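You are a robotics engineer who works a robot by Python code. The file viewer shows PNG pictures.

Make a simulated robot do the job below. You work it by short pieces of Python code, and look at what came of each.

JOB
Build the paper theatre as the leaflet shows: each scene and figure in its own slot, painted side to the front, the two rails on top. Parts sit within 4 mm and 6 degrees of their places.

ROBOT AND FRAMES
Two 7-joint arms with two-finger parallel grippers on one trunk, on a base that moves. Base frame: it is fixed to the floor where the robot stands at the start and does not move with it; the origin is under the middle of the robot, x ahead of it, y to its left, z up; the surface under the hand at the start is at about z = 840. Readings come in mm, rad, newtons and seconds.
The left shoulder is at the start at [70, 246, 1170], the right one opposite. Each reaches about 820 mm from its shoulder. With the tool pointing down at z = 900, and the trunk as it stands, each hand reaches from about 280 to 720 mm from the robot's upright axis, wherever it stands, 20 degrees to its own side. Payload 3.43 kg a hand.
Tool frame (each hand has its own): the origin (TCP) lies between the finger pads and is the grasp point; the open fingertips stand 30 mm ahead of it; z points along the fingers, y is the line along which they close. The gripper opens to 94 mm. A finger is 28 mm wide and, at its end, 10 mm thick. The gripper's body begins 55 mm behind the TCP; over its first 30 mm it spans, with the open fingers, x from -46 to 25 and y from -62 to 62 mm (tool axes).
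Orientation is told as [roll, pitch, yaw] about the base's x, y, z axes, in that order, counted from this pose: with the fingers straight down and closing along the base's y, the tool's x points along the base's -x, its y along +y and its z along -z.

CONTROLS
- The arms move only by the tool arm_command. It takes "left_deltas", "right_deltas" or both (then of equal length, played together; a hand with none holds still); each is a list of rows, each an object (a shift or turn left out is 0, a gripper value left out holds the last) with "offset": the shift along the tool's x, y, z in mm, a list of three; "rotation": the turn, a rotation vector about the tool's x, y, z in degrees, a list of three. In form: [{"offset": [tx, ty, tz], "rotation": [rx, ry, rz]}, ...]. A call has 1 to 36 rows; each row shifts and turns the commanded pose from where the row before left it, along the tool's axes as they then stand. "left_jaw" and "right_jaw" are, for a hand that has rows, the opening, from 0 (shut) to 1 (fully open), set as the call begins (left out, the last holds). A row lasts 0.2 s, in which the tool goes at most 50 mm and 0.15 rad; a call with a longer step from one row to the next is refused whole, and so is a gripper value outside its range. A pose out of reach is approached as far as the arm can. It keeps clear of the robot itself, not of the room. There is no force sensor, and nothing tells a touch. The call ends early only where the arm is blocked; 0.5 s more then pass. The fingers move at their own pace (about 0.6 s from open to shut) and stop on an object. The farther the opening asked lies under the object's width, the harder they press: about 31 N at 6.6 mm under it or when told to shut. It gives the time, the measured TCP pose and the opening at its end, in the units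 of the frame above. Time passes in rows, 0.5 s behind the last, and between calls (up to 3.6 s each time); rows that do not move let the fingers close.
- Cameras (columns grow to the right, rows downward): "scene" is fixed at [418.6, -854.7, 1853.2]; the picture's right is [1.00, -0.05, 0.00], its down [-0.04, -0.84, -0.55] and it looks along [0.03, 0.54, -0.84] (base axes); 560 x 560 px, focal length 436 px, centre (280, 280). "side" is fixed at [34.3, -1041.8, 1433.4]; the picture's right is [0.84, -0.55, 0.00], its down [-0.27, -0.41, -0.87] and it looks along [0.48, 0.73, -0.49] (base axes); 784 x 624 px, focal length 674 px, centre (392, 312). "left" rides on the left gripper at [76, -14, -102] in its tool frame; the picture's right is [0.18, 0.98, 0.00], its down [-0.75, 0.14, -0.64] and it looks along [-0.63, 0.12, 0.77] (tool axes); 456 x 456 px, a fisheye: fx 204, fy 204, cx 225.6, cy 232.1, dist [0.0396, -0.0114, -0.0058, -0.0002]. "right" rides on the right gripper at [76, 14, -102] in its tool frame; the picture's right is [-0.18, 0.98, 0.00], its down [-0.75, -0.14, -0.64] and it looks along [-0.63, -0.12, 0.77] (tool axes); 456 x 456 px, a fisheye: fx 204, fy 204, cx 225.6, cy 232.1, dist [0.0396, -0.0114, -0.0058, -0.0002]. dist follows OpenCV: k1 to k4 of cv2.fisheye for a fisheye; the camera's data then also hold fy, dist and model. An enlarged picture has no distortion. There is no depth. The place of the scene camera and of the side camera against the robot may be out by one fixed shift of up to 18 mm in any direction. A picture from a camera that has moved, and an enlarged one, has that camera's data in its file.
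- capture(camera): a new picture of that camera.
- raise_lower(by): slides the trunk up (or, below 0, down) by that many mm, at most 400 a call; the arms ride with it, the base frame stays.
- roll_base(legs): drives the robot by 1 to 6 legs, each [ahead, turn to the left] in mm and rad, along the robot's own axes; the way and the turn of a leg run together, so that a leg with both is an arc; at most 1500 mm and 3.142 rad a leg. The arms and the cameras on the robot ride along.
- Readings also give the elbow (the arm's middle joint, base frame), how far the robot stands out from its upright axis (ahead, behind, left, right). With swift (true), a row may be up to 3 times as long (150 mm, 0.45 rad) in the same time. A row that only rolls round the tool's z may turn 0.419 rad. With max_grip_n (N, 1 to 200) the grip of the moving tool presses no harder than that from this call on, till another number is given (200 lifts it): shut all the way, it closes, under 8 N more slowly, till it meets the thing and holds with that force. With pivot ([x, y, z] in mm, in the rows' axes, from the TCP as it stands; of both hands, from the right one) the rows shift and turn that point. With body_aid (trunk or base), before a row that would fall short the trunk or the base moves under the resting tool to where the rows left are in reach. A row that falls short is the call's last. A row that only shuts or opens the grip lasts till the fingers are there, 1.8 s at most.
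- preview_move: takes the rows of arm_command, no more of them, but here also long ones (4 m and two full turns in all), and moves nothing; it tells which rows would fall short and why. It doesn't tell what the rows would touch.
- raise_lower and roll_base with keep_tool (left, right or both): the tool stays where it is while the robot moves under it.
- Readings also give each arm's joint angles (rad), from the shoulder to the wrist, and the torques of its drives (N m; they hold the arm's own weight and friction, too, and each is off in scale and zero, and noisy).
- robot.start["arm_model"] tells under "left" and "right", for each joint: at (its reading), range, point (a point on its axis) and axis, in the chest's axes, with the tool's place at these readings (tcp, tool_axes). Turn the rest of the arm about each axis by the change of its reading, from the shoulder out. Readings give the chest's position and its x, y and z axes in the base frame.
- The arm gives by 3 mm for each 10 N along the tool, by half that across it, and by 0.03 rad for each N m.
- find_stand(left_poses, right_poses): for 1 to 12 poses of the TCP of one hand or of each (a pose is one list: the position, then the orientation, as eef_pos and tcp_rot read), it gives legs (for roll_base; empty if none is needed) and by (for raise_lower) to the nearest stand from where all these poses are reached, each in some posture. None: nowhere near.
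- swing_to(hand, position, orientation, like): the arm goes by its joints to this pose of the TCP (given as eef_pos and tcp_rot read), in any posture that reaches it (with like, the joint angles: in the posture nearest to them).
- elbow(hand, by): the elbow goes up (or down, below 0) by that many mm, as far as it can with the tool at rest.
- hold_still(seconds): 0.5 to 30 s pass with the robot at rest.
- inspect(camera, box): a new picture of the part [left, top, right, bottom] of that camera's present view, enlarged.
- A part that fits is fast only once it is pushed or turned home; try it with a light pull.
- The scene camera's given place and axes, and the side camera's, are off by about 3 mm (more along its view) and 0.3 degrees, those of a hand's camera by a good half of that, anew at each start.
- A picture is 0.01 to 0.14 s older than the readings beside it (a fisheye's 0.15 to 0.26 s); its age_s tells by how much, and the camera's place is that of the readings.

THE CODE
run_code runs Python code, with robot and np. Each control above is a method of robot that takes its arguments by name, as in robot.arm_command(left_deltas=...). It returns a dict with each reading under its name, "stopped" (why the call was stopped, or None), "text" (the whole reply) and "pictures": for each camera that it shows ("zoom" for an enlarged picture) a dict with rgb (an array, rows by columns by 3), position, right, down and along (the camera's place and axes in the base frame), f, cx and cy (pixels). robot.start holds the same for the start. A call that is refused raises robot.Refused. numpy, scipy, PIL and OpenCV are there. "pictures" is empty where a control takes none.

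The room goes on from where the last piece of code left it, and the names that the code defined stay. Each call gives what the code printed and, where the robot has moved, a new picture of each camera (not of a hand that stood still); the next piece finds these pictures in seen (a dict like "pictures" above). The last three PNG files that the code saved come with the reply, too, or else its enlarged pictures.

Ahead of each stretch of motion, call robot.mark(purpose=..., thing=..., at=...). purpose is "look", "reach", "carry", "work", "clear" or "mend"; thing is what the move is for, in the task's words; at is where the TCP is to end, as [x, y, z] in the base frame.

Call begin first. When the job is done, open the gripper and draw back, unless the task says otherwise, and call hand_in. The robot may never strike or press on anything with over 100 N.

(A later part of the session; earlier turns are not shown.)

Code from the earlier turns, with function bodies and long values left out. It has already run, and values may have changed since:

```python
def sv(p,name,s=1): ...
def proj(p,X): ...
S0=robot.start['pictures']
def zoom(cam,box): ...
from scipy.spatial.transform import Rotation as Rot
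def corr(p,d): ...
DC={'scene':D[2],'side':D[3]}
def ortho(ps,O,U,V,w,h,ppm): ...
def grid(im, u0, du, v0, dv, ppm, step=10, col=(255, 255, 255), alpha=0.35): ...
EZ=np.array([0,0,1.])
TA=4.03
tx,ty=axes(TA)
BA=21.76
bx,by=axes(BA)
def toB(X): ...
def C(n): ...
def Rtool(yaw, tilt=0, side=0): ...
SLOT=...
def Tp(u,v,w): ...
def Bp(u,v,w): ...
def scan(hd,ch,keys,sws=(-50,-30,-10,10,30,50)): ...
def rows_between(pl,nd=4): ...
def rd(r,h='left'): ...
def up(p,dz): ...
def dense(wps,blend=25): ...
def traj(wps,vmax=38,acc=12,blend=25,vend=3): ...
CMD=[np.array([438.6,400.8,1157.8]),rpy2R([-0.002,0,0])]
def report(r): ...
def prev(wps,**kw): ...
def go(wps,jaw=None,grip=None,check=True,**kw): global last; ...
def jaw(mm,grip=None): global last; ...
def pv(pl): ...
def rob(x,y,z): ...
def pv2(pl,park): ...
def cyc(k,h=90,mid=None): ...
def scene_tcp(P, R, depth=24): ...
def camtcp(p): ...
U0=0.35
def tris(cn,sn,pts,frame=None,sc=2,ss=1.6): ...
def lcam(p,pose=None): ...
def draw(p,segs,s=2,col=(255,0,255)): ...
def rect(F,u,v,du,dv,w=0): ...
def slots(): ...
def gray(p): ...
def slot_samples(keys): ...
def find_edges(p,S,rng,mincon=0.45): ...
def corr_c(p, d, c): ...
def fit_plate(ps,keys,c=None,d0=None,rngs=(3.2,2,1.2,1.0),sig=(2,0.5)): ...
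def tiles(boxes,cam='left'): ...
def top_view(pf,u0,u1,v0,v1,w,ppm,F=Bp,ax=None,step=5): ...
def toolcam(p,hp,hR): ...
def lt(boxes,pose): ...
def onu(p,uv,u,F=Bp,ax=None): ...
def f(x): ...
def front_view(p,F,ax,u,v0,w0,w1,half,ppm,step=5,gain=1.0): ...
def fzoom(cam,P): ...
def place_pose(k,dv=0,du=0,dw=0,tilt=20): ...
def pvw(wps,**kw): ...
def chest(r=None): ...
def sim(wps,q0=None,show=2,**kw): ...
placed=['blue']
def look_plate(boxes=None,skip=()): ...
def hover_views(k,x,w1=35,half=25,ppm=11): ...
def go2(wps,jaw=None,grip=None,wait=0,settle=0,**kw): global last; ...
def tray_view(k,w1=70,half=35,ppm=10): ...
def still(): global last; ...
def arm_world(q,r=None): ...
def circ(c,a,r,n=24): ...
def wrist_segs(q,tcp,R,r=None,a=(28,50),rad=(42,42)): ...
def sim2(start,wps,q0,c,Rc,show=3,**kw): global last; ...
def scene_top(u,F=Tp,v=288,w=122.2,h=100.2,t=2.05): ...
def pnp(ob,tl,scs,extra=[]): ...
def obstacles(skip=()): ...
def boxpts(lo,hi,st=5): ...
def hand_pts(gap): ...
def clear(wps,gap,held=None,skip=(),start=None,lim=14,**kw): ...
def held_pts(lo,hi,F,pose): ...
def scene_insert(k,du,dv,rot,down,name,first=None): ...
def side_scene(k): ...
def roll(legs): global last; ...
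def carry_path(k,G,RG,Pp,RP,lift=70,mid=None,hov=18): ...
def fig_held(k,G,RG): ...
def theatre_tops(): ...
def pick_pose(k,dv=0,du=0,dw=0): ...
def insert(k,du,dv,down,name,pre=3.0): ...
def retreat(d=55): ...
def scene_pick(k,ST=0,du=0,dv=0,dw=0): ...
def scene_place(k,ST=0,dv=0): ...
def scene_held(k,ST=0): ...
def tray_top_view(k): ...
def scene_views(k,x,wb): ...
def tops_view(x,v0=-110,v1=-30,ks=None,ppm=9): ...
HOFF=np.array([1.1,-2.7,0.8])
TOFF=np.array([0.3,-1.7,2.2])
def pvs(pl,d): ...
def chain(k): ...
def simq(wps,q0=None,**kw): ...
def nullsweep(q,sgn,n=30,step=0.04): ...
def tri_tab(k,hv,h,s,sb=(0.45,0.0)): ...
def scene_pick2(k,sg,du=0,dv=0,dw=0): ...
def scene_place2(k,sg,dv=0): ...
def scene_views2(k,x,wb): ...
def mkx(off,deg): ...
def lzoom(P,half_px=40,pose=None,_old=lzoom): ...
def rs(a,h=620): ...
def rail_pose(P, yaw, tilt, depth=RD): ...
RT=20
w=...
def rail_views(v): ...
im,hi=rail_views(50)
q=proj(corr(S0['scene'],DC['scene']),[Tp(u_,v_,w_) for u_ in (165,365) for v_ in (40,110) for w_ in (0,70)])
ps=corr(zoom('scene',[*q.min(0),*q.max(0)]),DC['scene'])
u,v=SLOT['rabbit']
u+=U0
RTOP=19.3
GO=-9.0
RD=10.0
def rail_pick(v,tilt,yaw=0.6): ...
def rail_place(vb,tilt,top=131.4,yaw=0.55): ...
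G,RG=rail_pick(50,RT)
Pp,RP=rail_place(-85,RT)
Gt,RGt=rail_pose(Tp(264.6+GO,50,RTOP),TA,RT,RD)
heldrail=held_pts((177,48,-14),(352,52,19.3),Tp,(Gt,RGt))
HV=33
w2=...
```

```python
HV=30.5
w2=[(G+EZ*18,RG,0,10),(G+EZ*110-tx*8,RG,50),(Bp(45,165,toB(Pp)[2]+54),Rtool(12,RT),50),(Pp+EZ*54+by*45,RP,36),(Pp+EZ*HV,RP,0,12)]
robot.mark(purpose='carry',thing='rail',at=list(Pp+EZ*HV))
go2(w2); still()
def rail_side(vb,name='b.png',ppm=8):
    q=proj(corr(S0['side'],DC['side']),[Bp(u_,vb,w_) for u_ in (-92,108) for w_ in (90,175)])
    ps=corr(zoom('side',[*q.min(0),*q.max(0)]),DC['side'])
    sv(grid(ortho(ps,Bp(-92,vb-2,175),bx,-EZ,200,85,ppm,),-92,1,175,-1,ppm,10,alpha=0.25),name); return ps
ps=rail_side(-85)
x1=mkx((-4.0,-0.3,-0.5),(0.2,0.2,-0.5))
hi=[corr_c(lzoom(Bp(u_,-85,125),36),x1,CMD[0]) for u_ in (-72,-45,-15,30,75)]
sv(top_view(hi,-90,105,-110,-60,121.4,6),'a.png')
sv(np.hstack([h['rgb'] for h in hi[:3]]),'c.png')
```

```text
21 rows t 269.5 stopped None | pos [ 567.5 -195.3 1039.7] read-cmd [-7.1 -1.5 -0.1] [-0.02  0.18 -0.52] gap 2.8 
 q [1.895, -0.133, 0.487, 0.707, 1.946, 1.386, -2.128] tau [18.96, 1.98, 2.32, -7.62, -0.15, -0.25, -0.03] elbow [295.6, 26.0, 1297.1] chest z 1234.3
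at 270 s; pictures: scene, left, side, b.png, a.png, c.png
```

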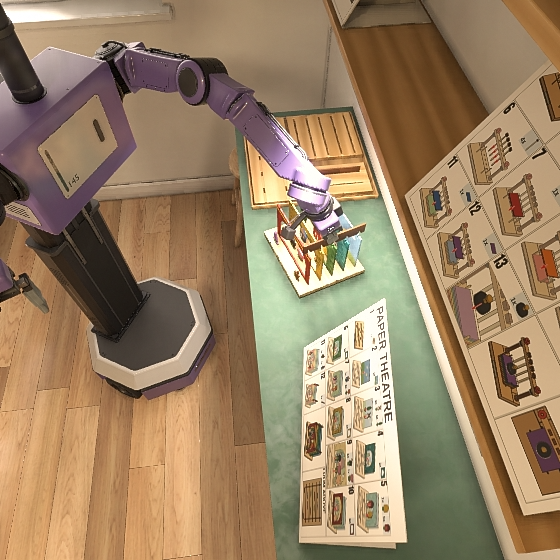

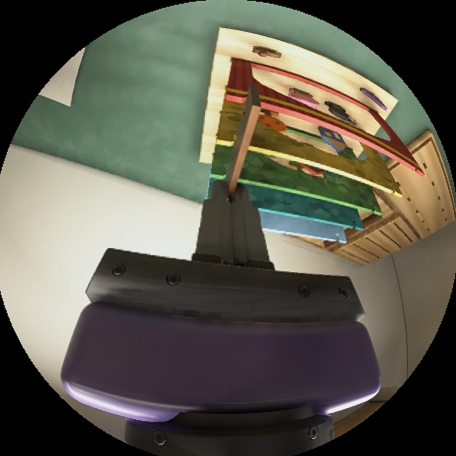

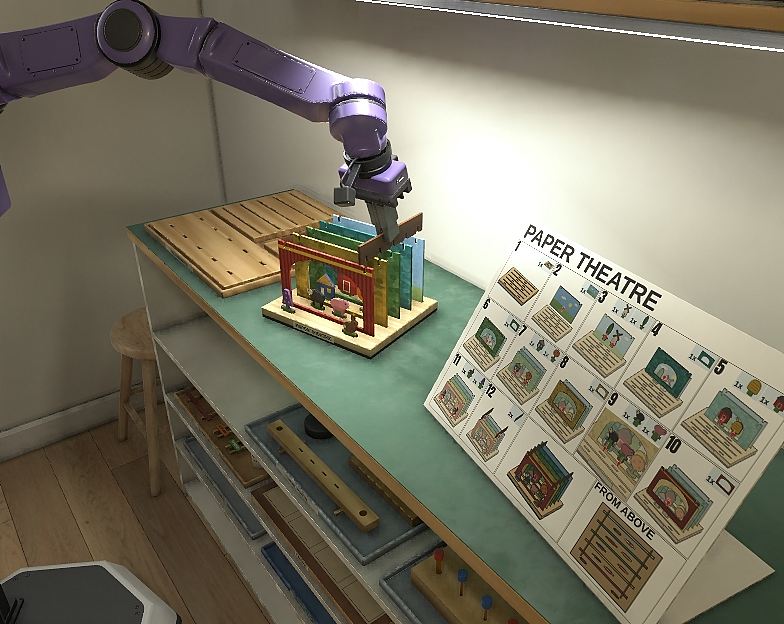

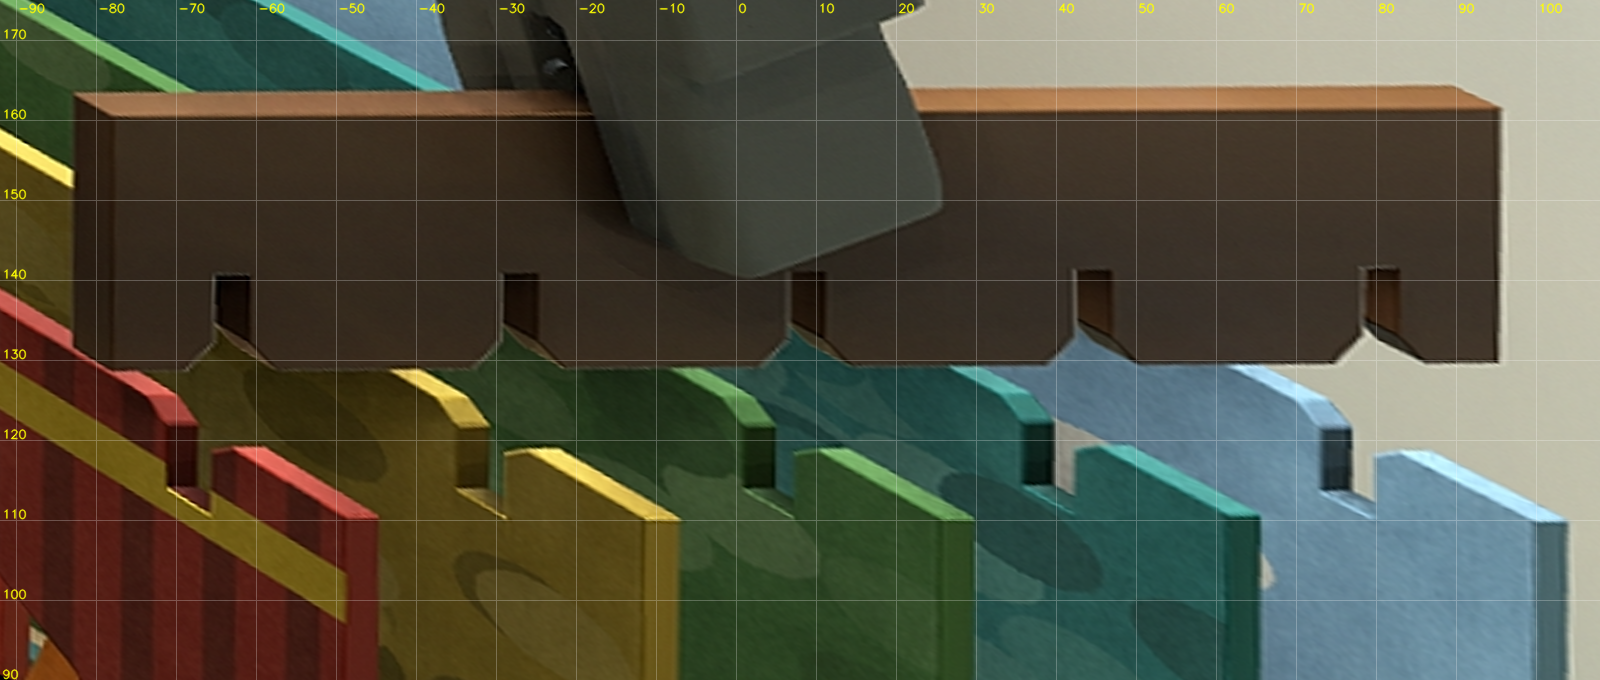

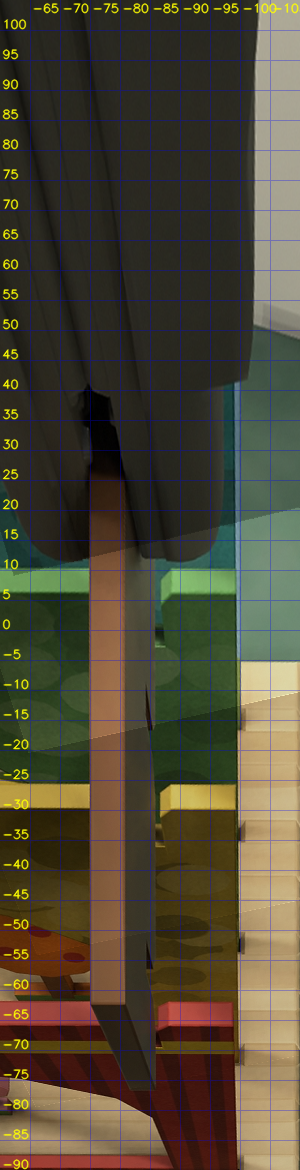

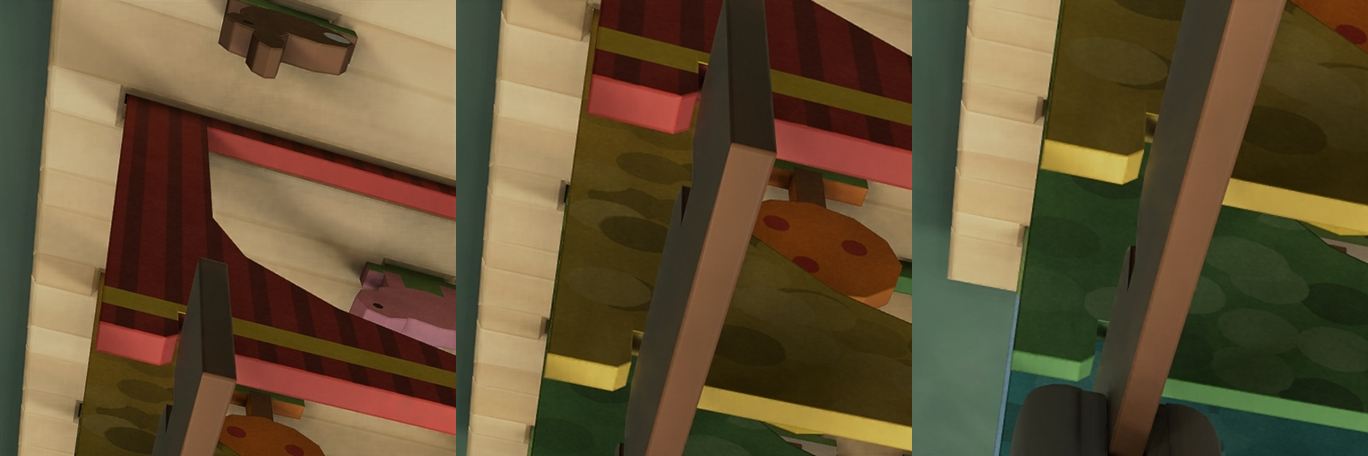

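```python
def rail_down(vb,du,dv,rot,down,v=3.5,pre=3):
    c=Bp(8+U0,vb,toB(CMD[0])[2]-45); Rd=Rot.from_rotvec(np.radians(bx*rot[0]+by*rot[1]+EZ*rot[2])).as_matrix()
    X=c+Rd@(CMD[0]-c)+bx*du+by*dv; R=Rd@CMD[1]
    robot.mark(purpose='carry',thing='rail',at=list(X-EZ*down))
    go2(([(X-EZ*pre,R,1,2.5)] if pre else [])+[(X-EZ*down,R,0,v)])
rail_down(-85,0,0.3,(0,0.3,0),22); still()
ps=rail_side(-85)
```

```text
7 rows t 271.8 stopped None | pos [ 566.7 -196.7 1019. ] read-cmd [-8.  -3.2  1.1] [ 0.09 -0.1  -0.29] gap 2.8 
 q [1.855, -0.133, 0.489, 0.703, 1.936, 1.349, -2.098] tau [19.06, 1.59, 2.11, -7.56, -0.17, -0.25, -0.06] elbow [295.3, 25.1, 1291.3] chest z 1234.3
at 272 s; pictures: scene, left, side, b.png
```

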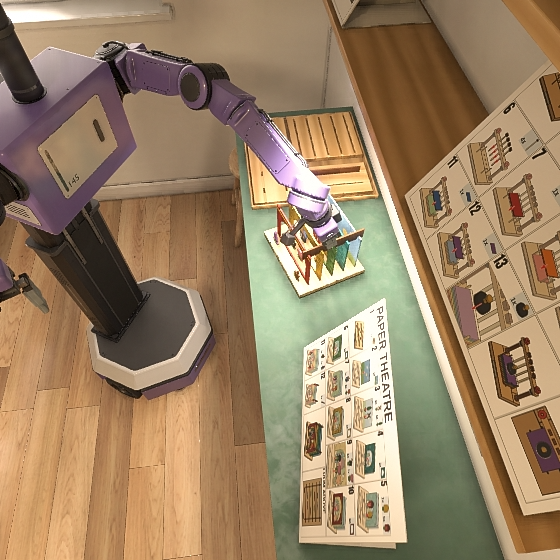

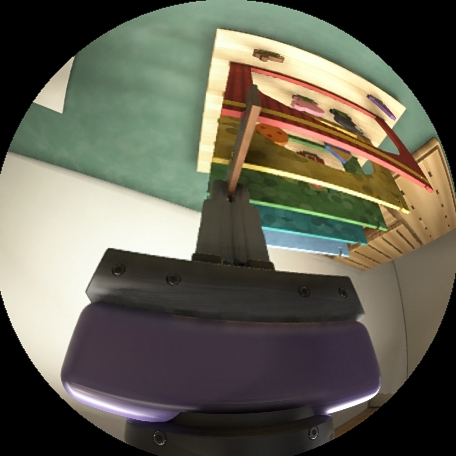

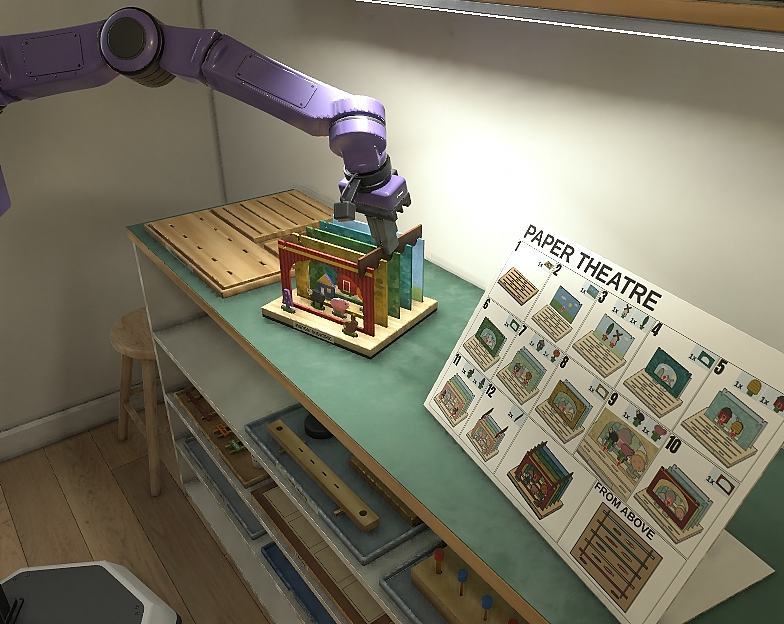

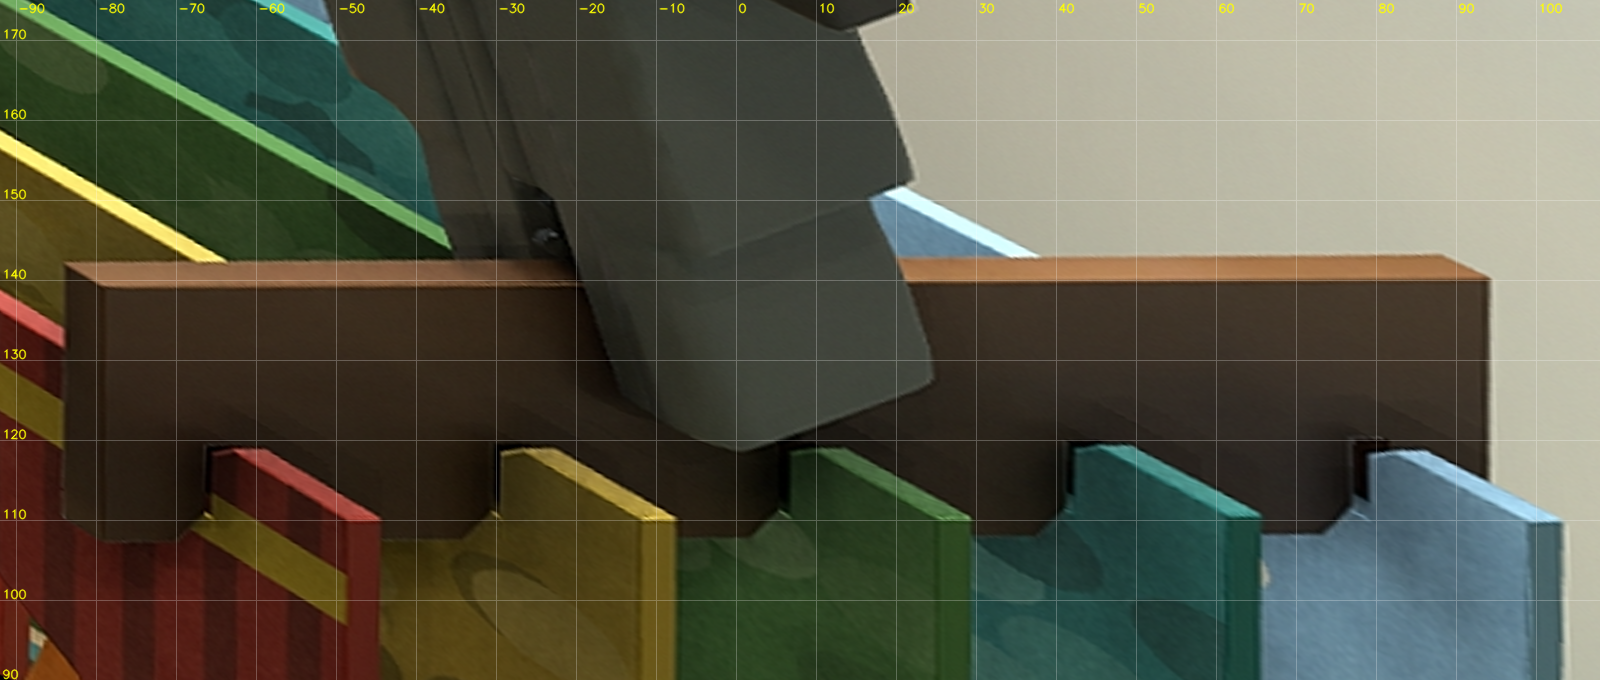

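```python
rail_down(-85,0.6,0,(0,0.1,0),9.5,v=3.5,pre=0); still()
ps=rail_side(-85)
```

```text
3 rows t 273.2 stopped None | pos [ 568.8 -195.2 1009.2] read-cmd [-6.5 -2.   0.8] [ 0.19  0.08 -0.46] gap 2.8 
 q [1.831, -0.136, 0.487, 0.682, 1.932, 1.347, -2.101] tau [19.05, 1.62, 2.53, -7.54, -0.12, -0.19, -0.12] elbow [298.9, 22.4, 1283.5] chest z 1234.3
at 274 s; pictures: scene, left, side, b.png
```

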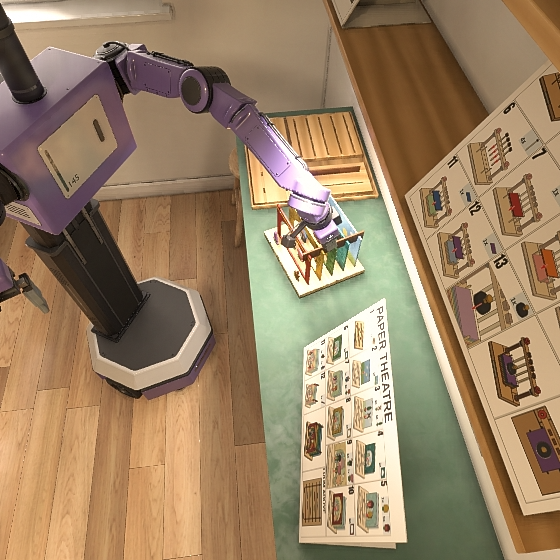

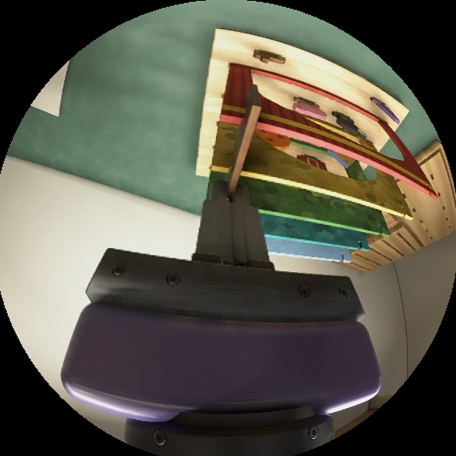

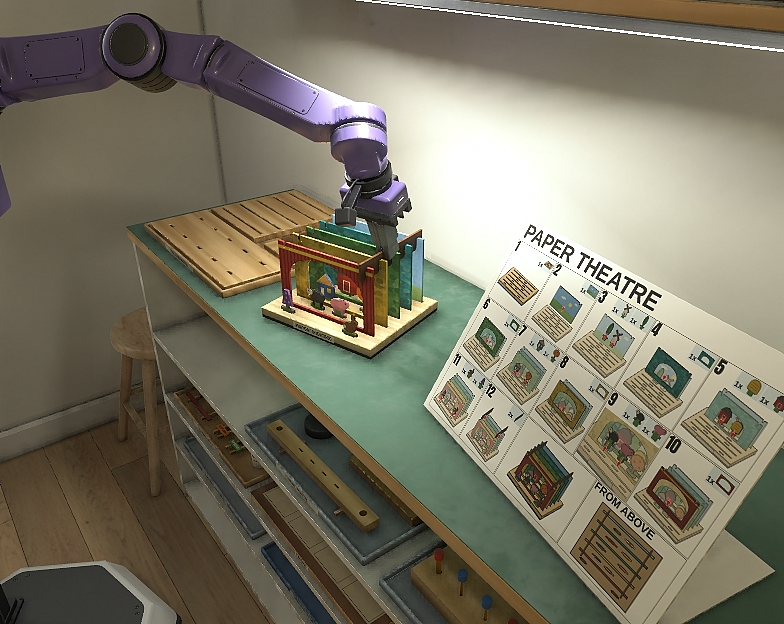

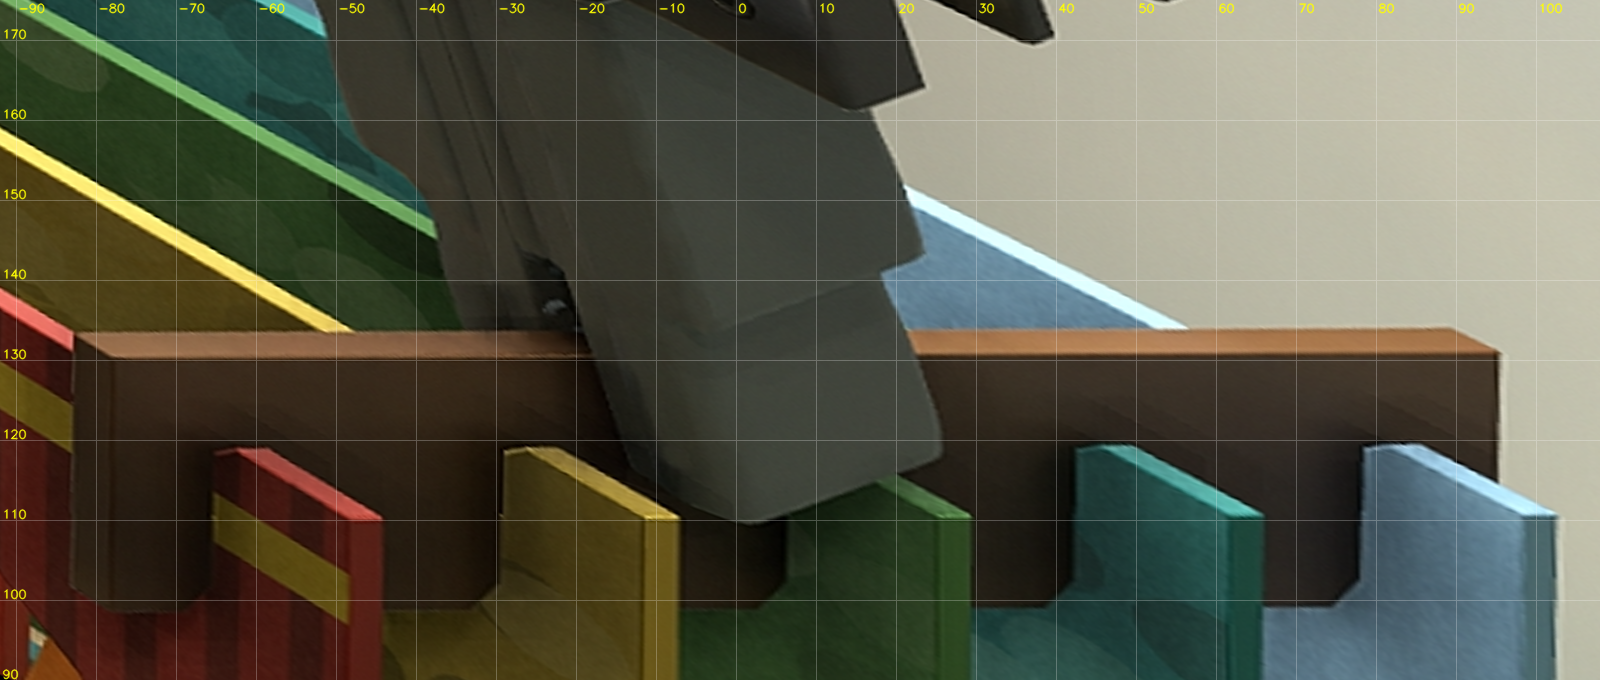

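```python
placed.append('rail2')
X=CMD[0].copy(); R=CMD[1].copy()
G,RG=rail_pick(100,RT)
w=[(X+EZ*36,R,20,16),(Bp(25,150,toB(X)[2]+34),Rtool(13,RT),60),(G-RG[:,2]*75-ty*8,RG,35),(G-RG[:,2]*22,RG,0,16)]
print(pvw(w)); clear(w,24,skip=('rail2',),lim=20)
robot.mark(purpose='reach',thing='rail',at=list(G-RG[:,2]*22))
go2(w,jaw=24,wait=2); still()
hi=[lzoom(Tp(u,100,15),40) for u in (180,215,260,320)]
sv(top_view(hi,165,365,80,120,RTOP-2,6,F=Tp,ax=(tx,ty)),'a.png')
ps=rail_side(-85)
```

```text
(19, 'every row is in reach')
rows 19
   ('finger', 'green') 1:2 2:13
   ('finger', 'yellow') 1:14 2:18
   ('finger', 'rail1') 18:15 19:10
21 rows t 278.6 stopped None | pos [615.8 194.6 916.9] read-cmd [-4.3 -0.2  2.7] [ 0.04  0.12 -0.14] gap 24.0 
 q [2.147, 0.785, 0.162, 1.475, 1.738, 0.585, -2.356] tau [13.8, -4.41, 4.98, -5.12, -0.06, -0.28, -0.05] elbow [329.8, 293.1, 1322.0] chest z 1236.0
at 279 s; pictures: scene, left, side, a.png, b.png
```

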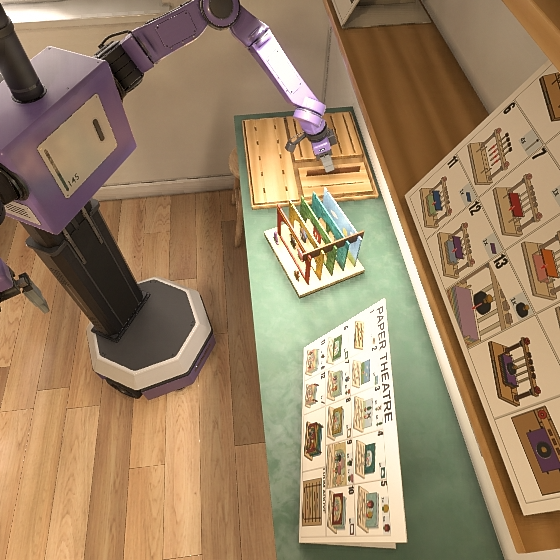

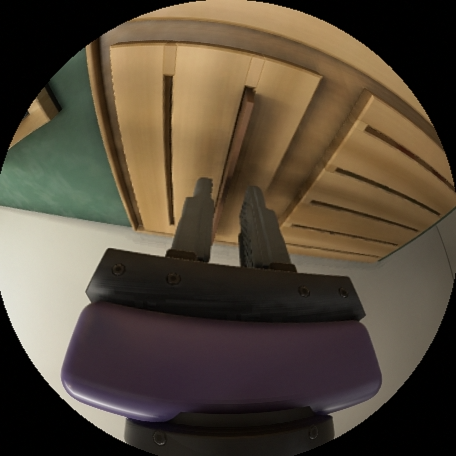

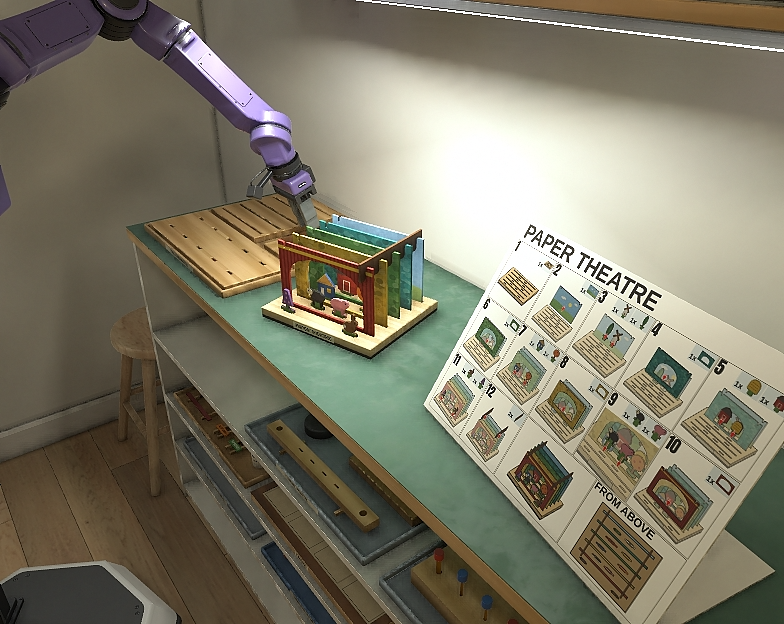

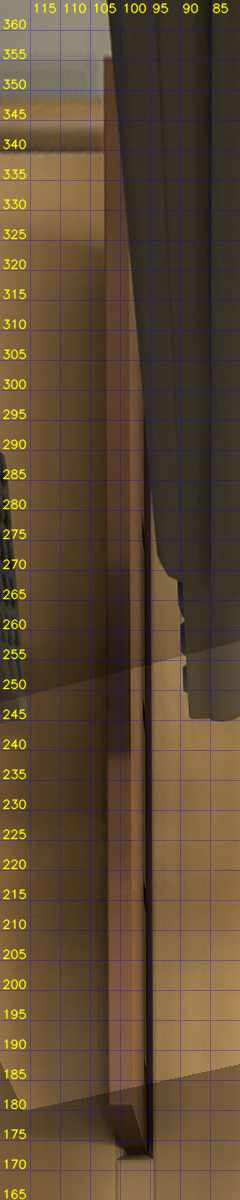

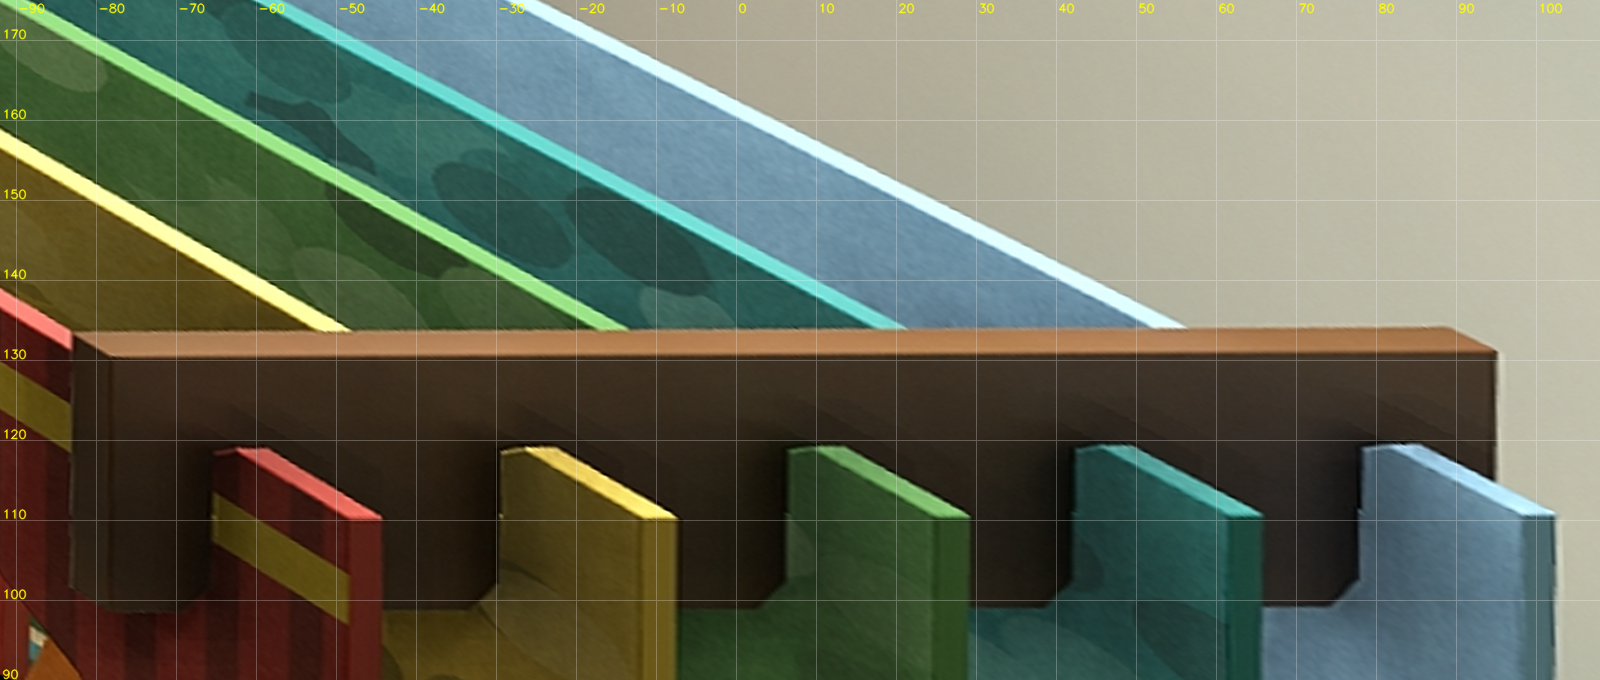

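```python
TOFF[:]=[-3.6,-0.35,2.0]; HOFF[:]=[-3.6,0.0,-0.5]
G,RG=rail_pick(100,RT,yaw=0.25)
robot.mark(purpose='reach',thing='rail',at=list(G))
go2([(G,RG,0,12)],jaw=18); jaw(0,grip=30)
Pp,RP=rail_place(85,RT,yaw=0.45)
w2=[(G+EZ*18,RG,0,10),(G+EZ*115-tx*8-ty*12,RG,55),(Pp+EZ*52+by*95+bx*18,Rtool(15,RT),45),(Pp+EZ*48+by*18,RP,16),(Pp+EZ*HV,RP,0,12)]
print(pvw(w2)); clear(w2,4,held=heldrail,skip=('rail1',),lim=22)
```

```text
3 rows t 280.2 stopped None | pos [623.3 193.3 895.5] read-cmd [-3.9 -1.4  2. ] [-0.06  0.11 -0.4 ] gap 17.6 
 q [2.049, 0.782, 0.213, 1.403, 1.756, 0.562, -2.377] tau [14.38, -3.77, 4.99, -5.18, -0.01, -0.19, 0.0] elbow [339.8, 286.9, 1305.7] chest z 1236.0
t 280.8 stopped None | pos [623.3 193.4 895.5] read-cmd [-3.9 -1.3  2. ] [-0.06  0.11 -0.4 ] gap 2.7 
 q [2.047, 0.78, 0.213, 1.403, 1.756, 0.562, -2.375] tau [14.62, -4.52, 4.81, -4.6, 0.06, -0.24, -0.07] elbow [339.8, 286.9, 1305.7] chest z 1236.0
(17, 'every row is in reach')
rows 17
   ('finger', 'tray') 1:5 2:13
   ('held', 'tray') 1:0 2:0 3:4 4:18
   ('held', 'red') 15:20 16:13 17:7
   ('held', 'green') 15:20 16:13 17:7
   ('held', 'blue') 15:20 16:13 17:7
   ('held', 'yellow') 15:20 16:13 17:7
   ('held', 'teal') 15:20 16:13 17:7
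at 281 s; pictures: scene, left, side
```

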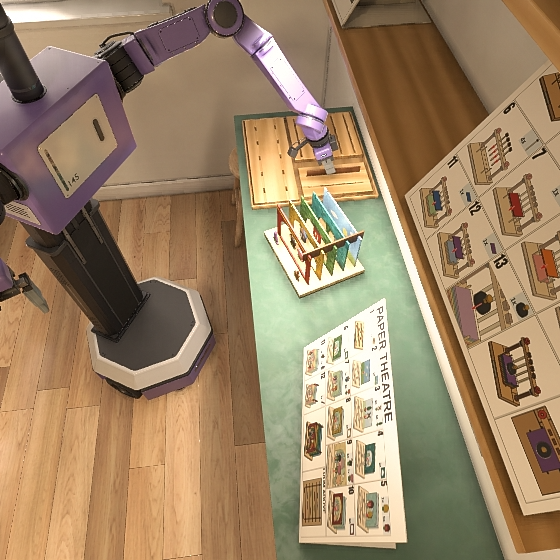

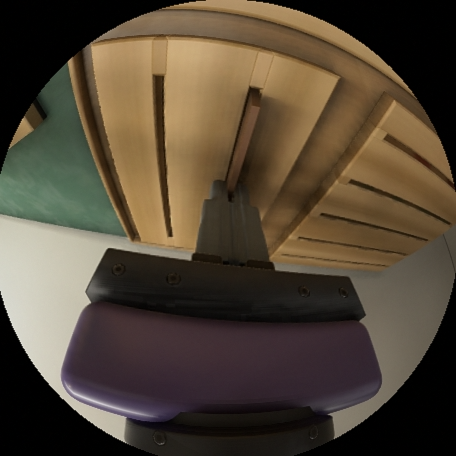

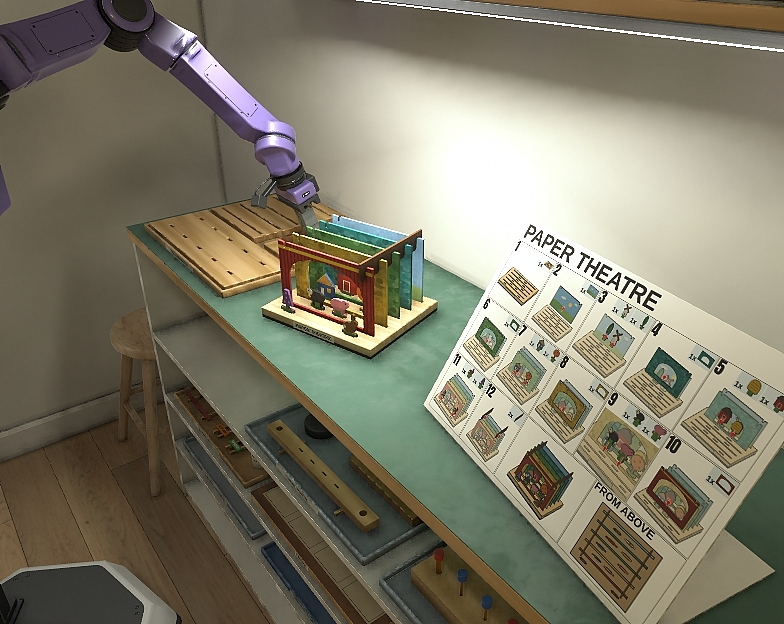

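```python
robot.mark(purpose='carry',thing='rail',at=list(Pp+EZ*HV))
go2(w2); still()
ps=rail_side(85)
x1=mkx((-3.6,0.0,-0.5),(0.2,0.2,-0.45))
hi=[corr_c(lzoom(Bp(u_,85,125),36),x1,CMD[0]) for u_ in (-72,-45,-15,30)]
sv(top_view(hi,-85,30,65,110,121.4,9),'a.png')
```

```text
17 rows t 284.8 stopped None | pos [ 505.   -38.4 1040.5] read-cmd [-6.3 -2.   0.7] [ 0.36  0.27 -0.45] gap 2.7 
 q [2.386, 0.232, 0.372, 1.698, 1.841, 0.977, -1.716] tau [15.56, 1.18, 3.82, -5.82, -0.15, -0.14, -0.05] elbow [286.5, 150.1, 1422.3] chest z 1235.6
at 285 s; pictures: scene, left, side, b.png, a.png
```

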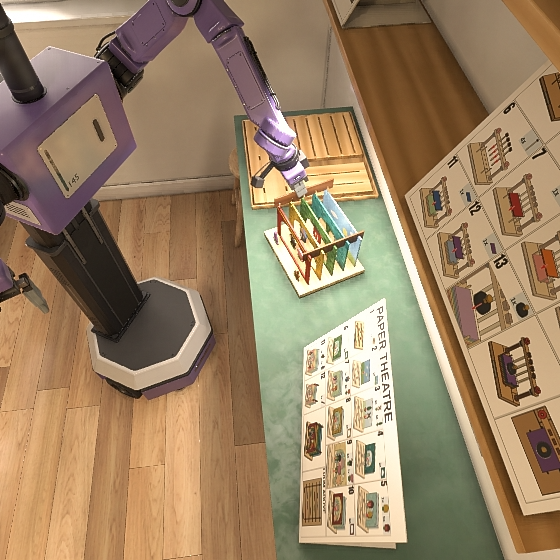

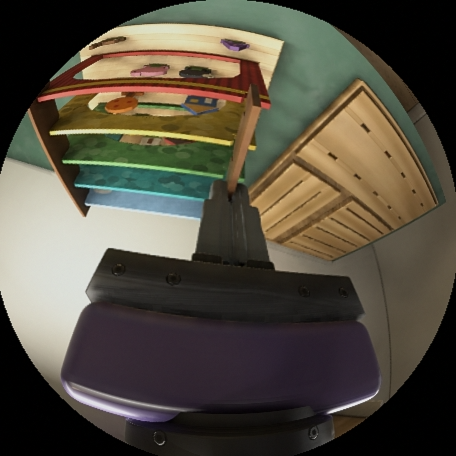

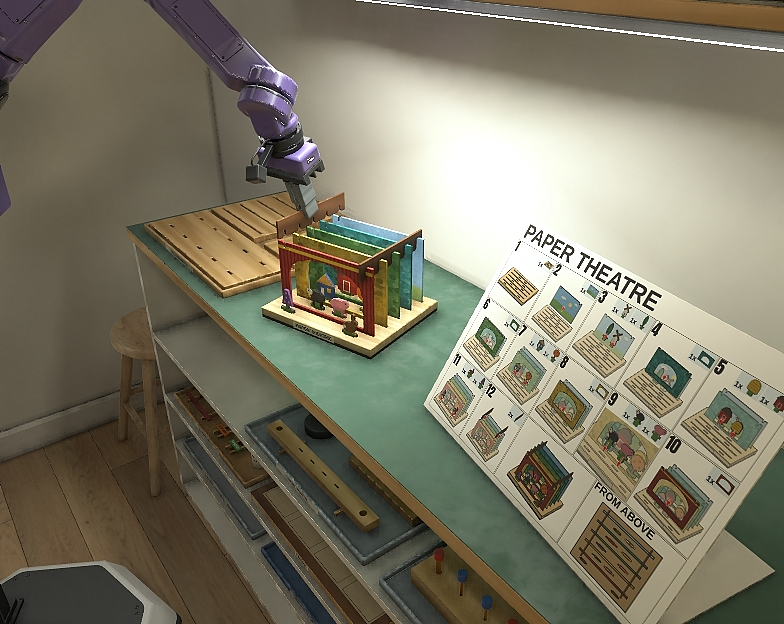

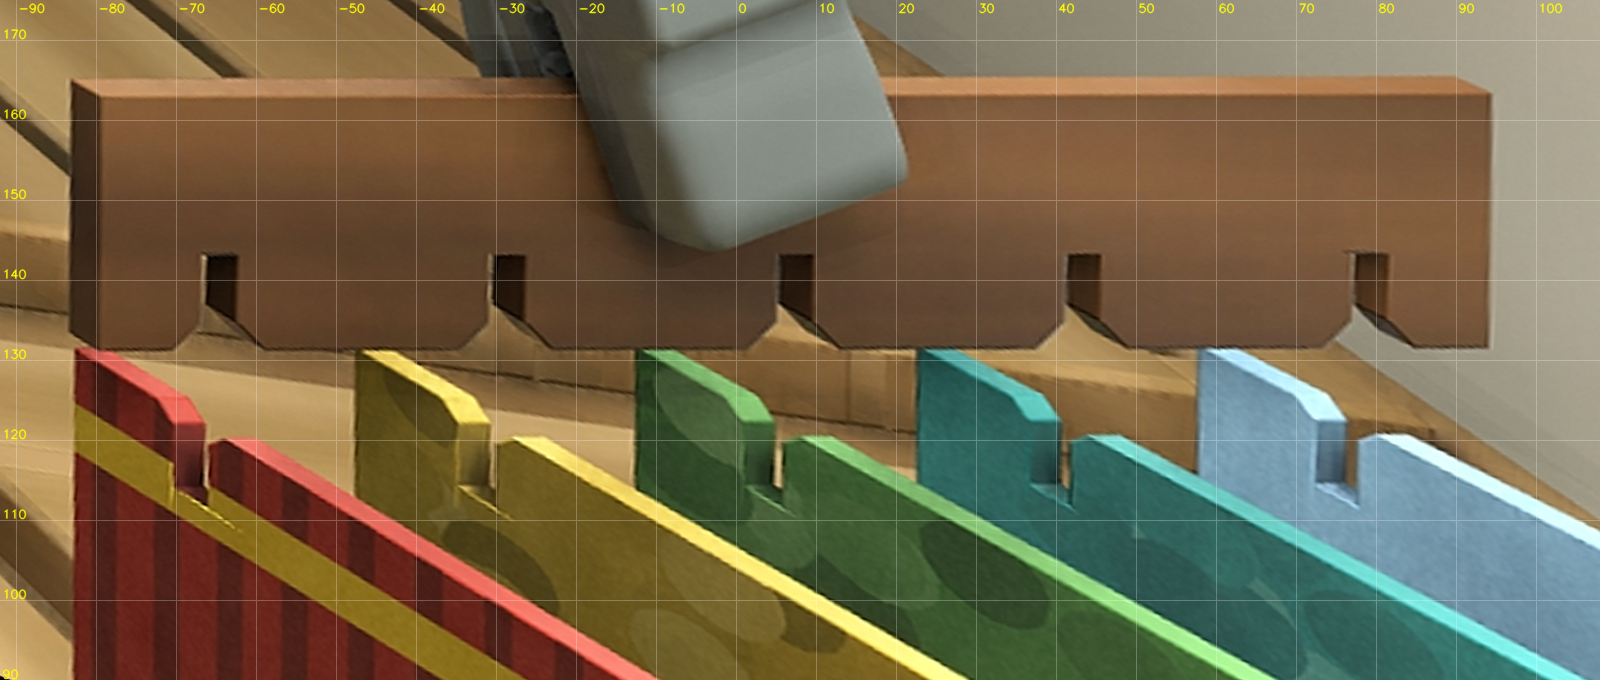

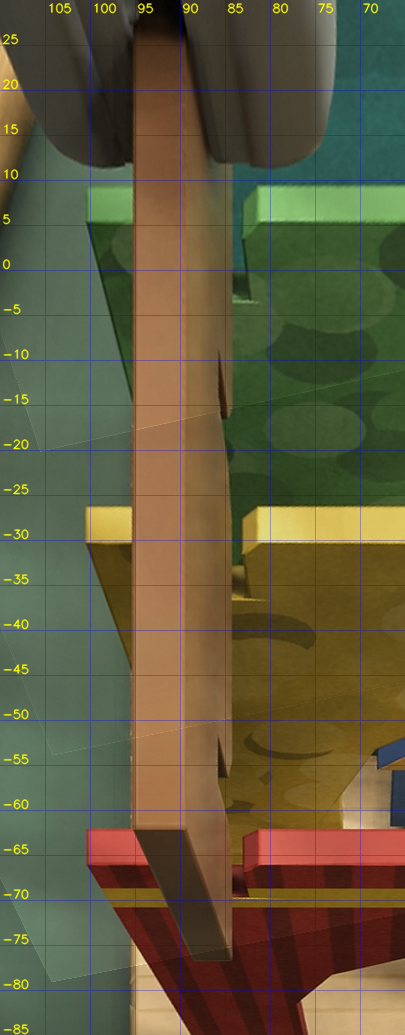

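```python
rail_down(85,0.3,-0.1,(0,0.12,0),23.5); still()
ps=rail_side(85)
```

```text
8 rows t 287.3 stopped None | pos [ 505.4  -38.9 1019.5] read-cmd [-6.3 -2.6  3.1] [ 0.4   0.16 -0.45] gap 2.7 
 q [2.337, 0.225, 0.365, 1.691, 1.817, 0.937, -1.667] tau [15.3, 0.43, 4.06, -6.16, -0.17, -0.14, 0.0] elbow [291.5, 146.2, 1412.6] chest z 1235.6
at 288 s; pictures: scene, left, side, b.png
```

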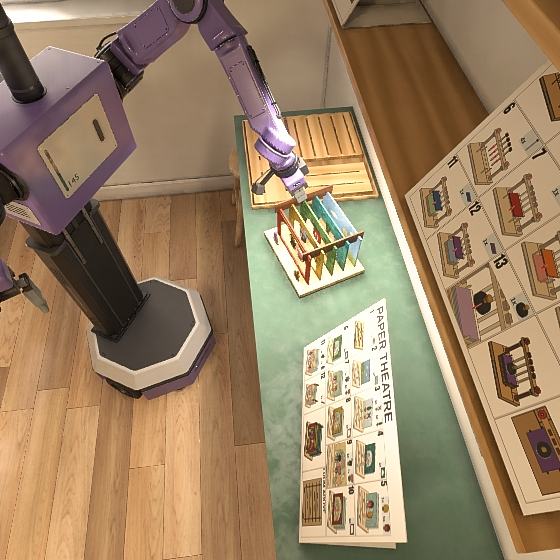

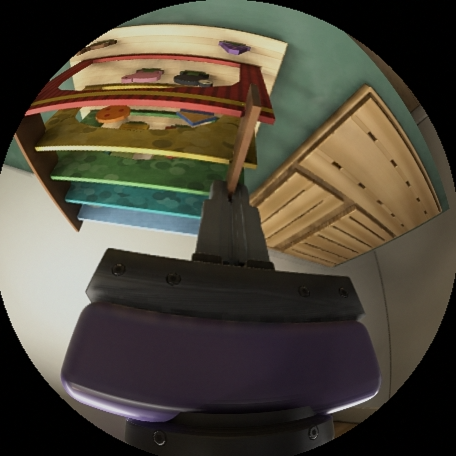

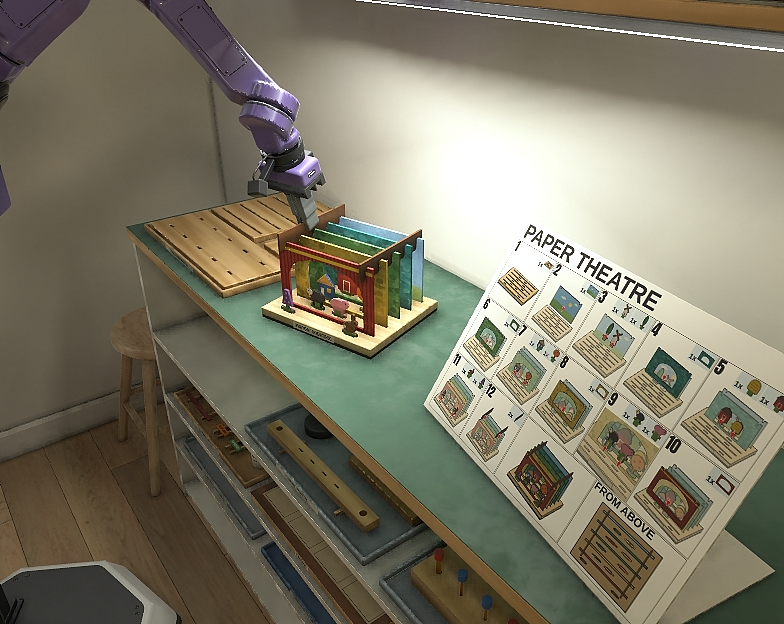

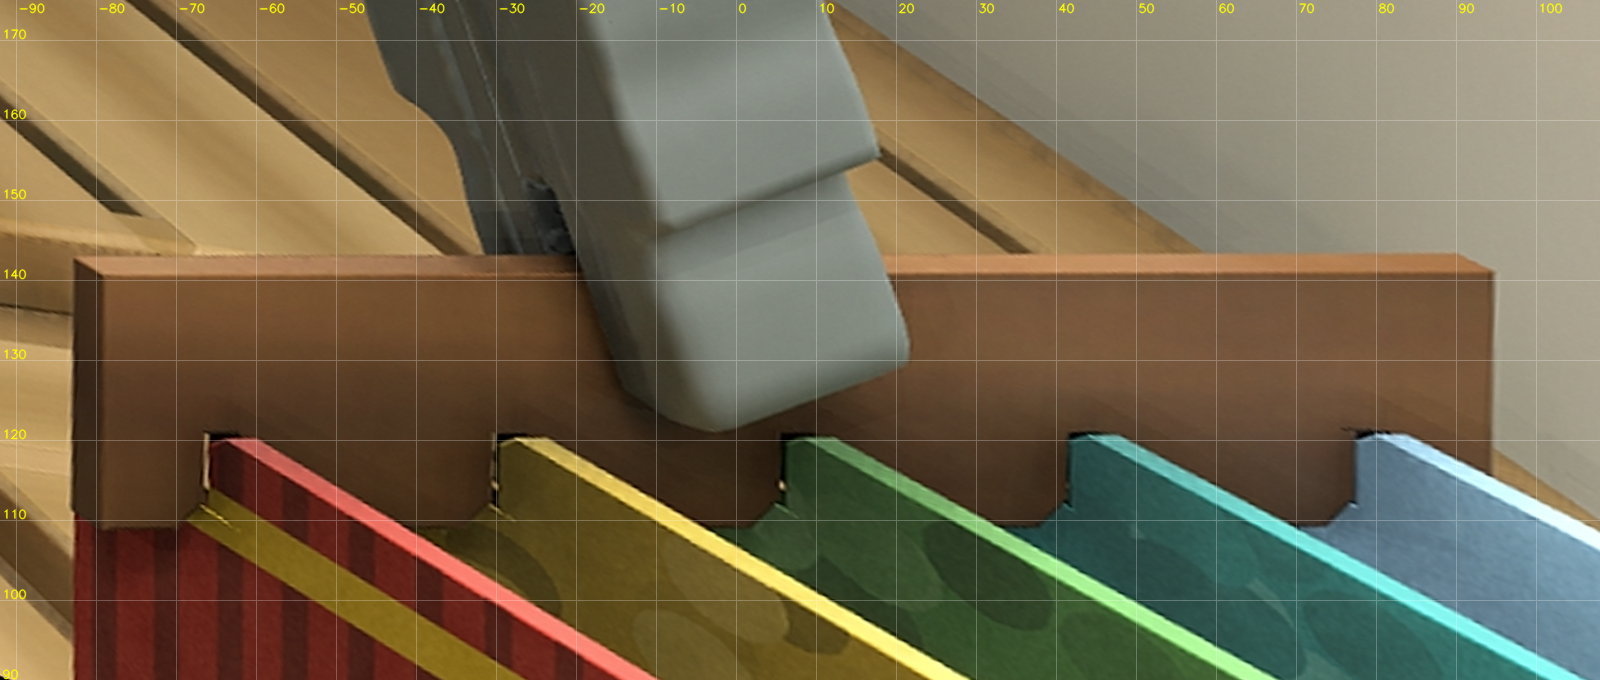

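```python
rail_down(85,0,0,(0,0,0),9.6,v=3.5,pre=0); still()
ps=rail_side(85)
```

```text
3 rows t 288.9 stopped None | pos [ 505.2  -38.4 1008.9] read-cmd [-6.5 -2.1  2.1] [ 0.4   0.16 -0.45] gap 2.7 
 q [2.316, 0.22, 0.363, 1.689, 1.805, 0.918, -1.642] tau [14.93, 1.01, 3.66, -5.39, -0.01, 0.02, -0.11] elbow [297.6, 143.1, 1406.0] chest z 1235.6
at 289 s; pictures: scene, left, side, b.png
```

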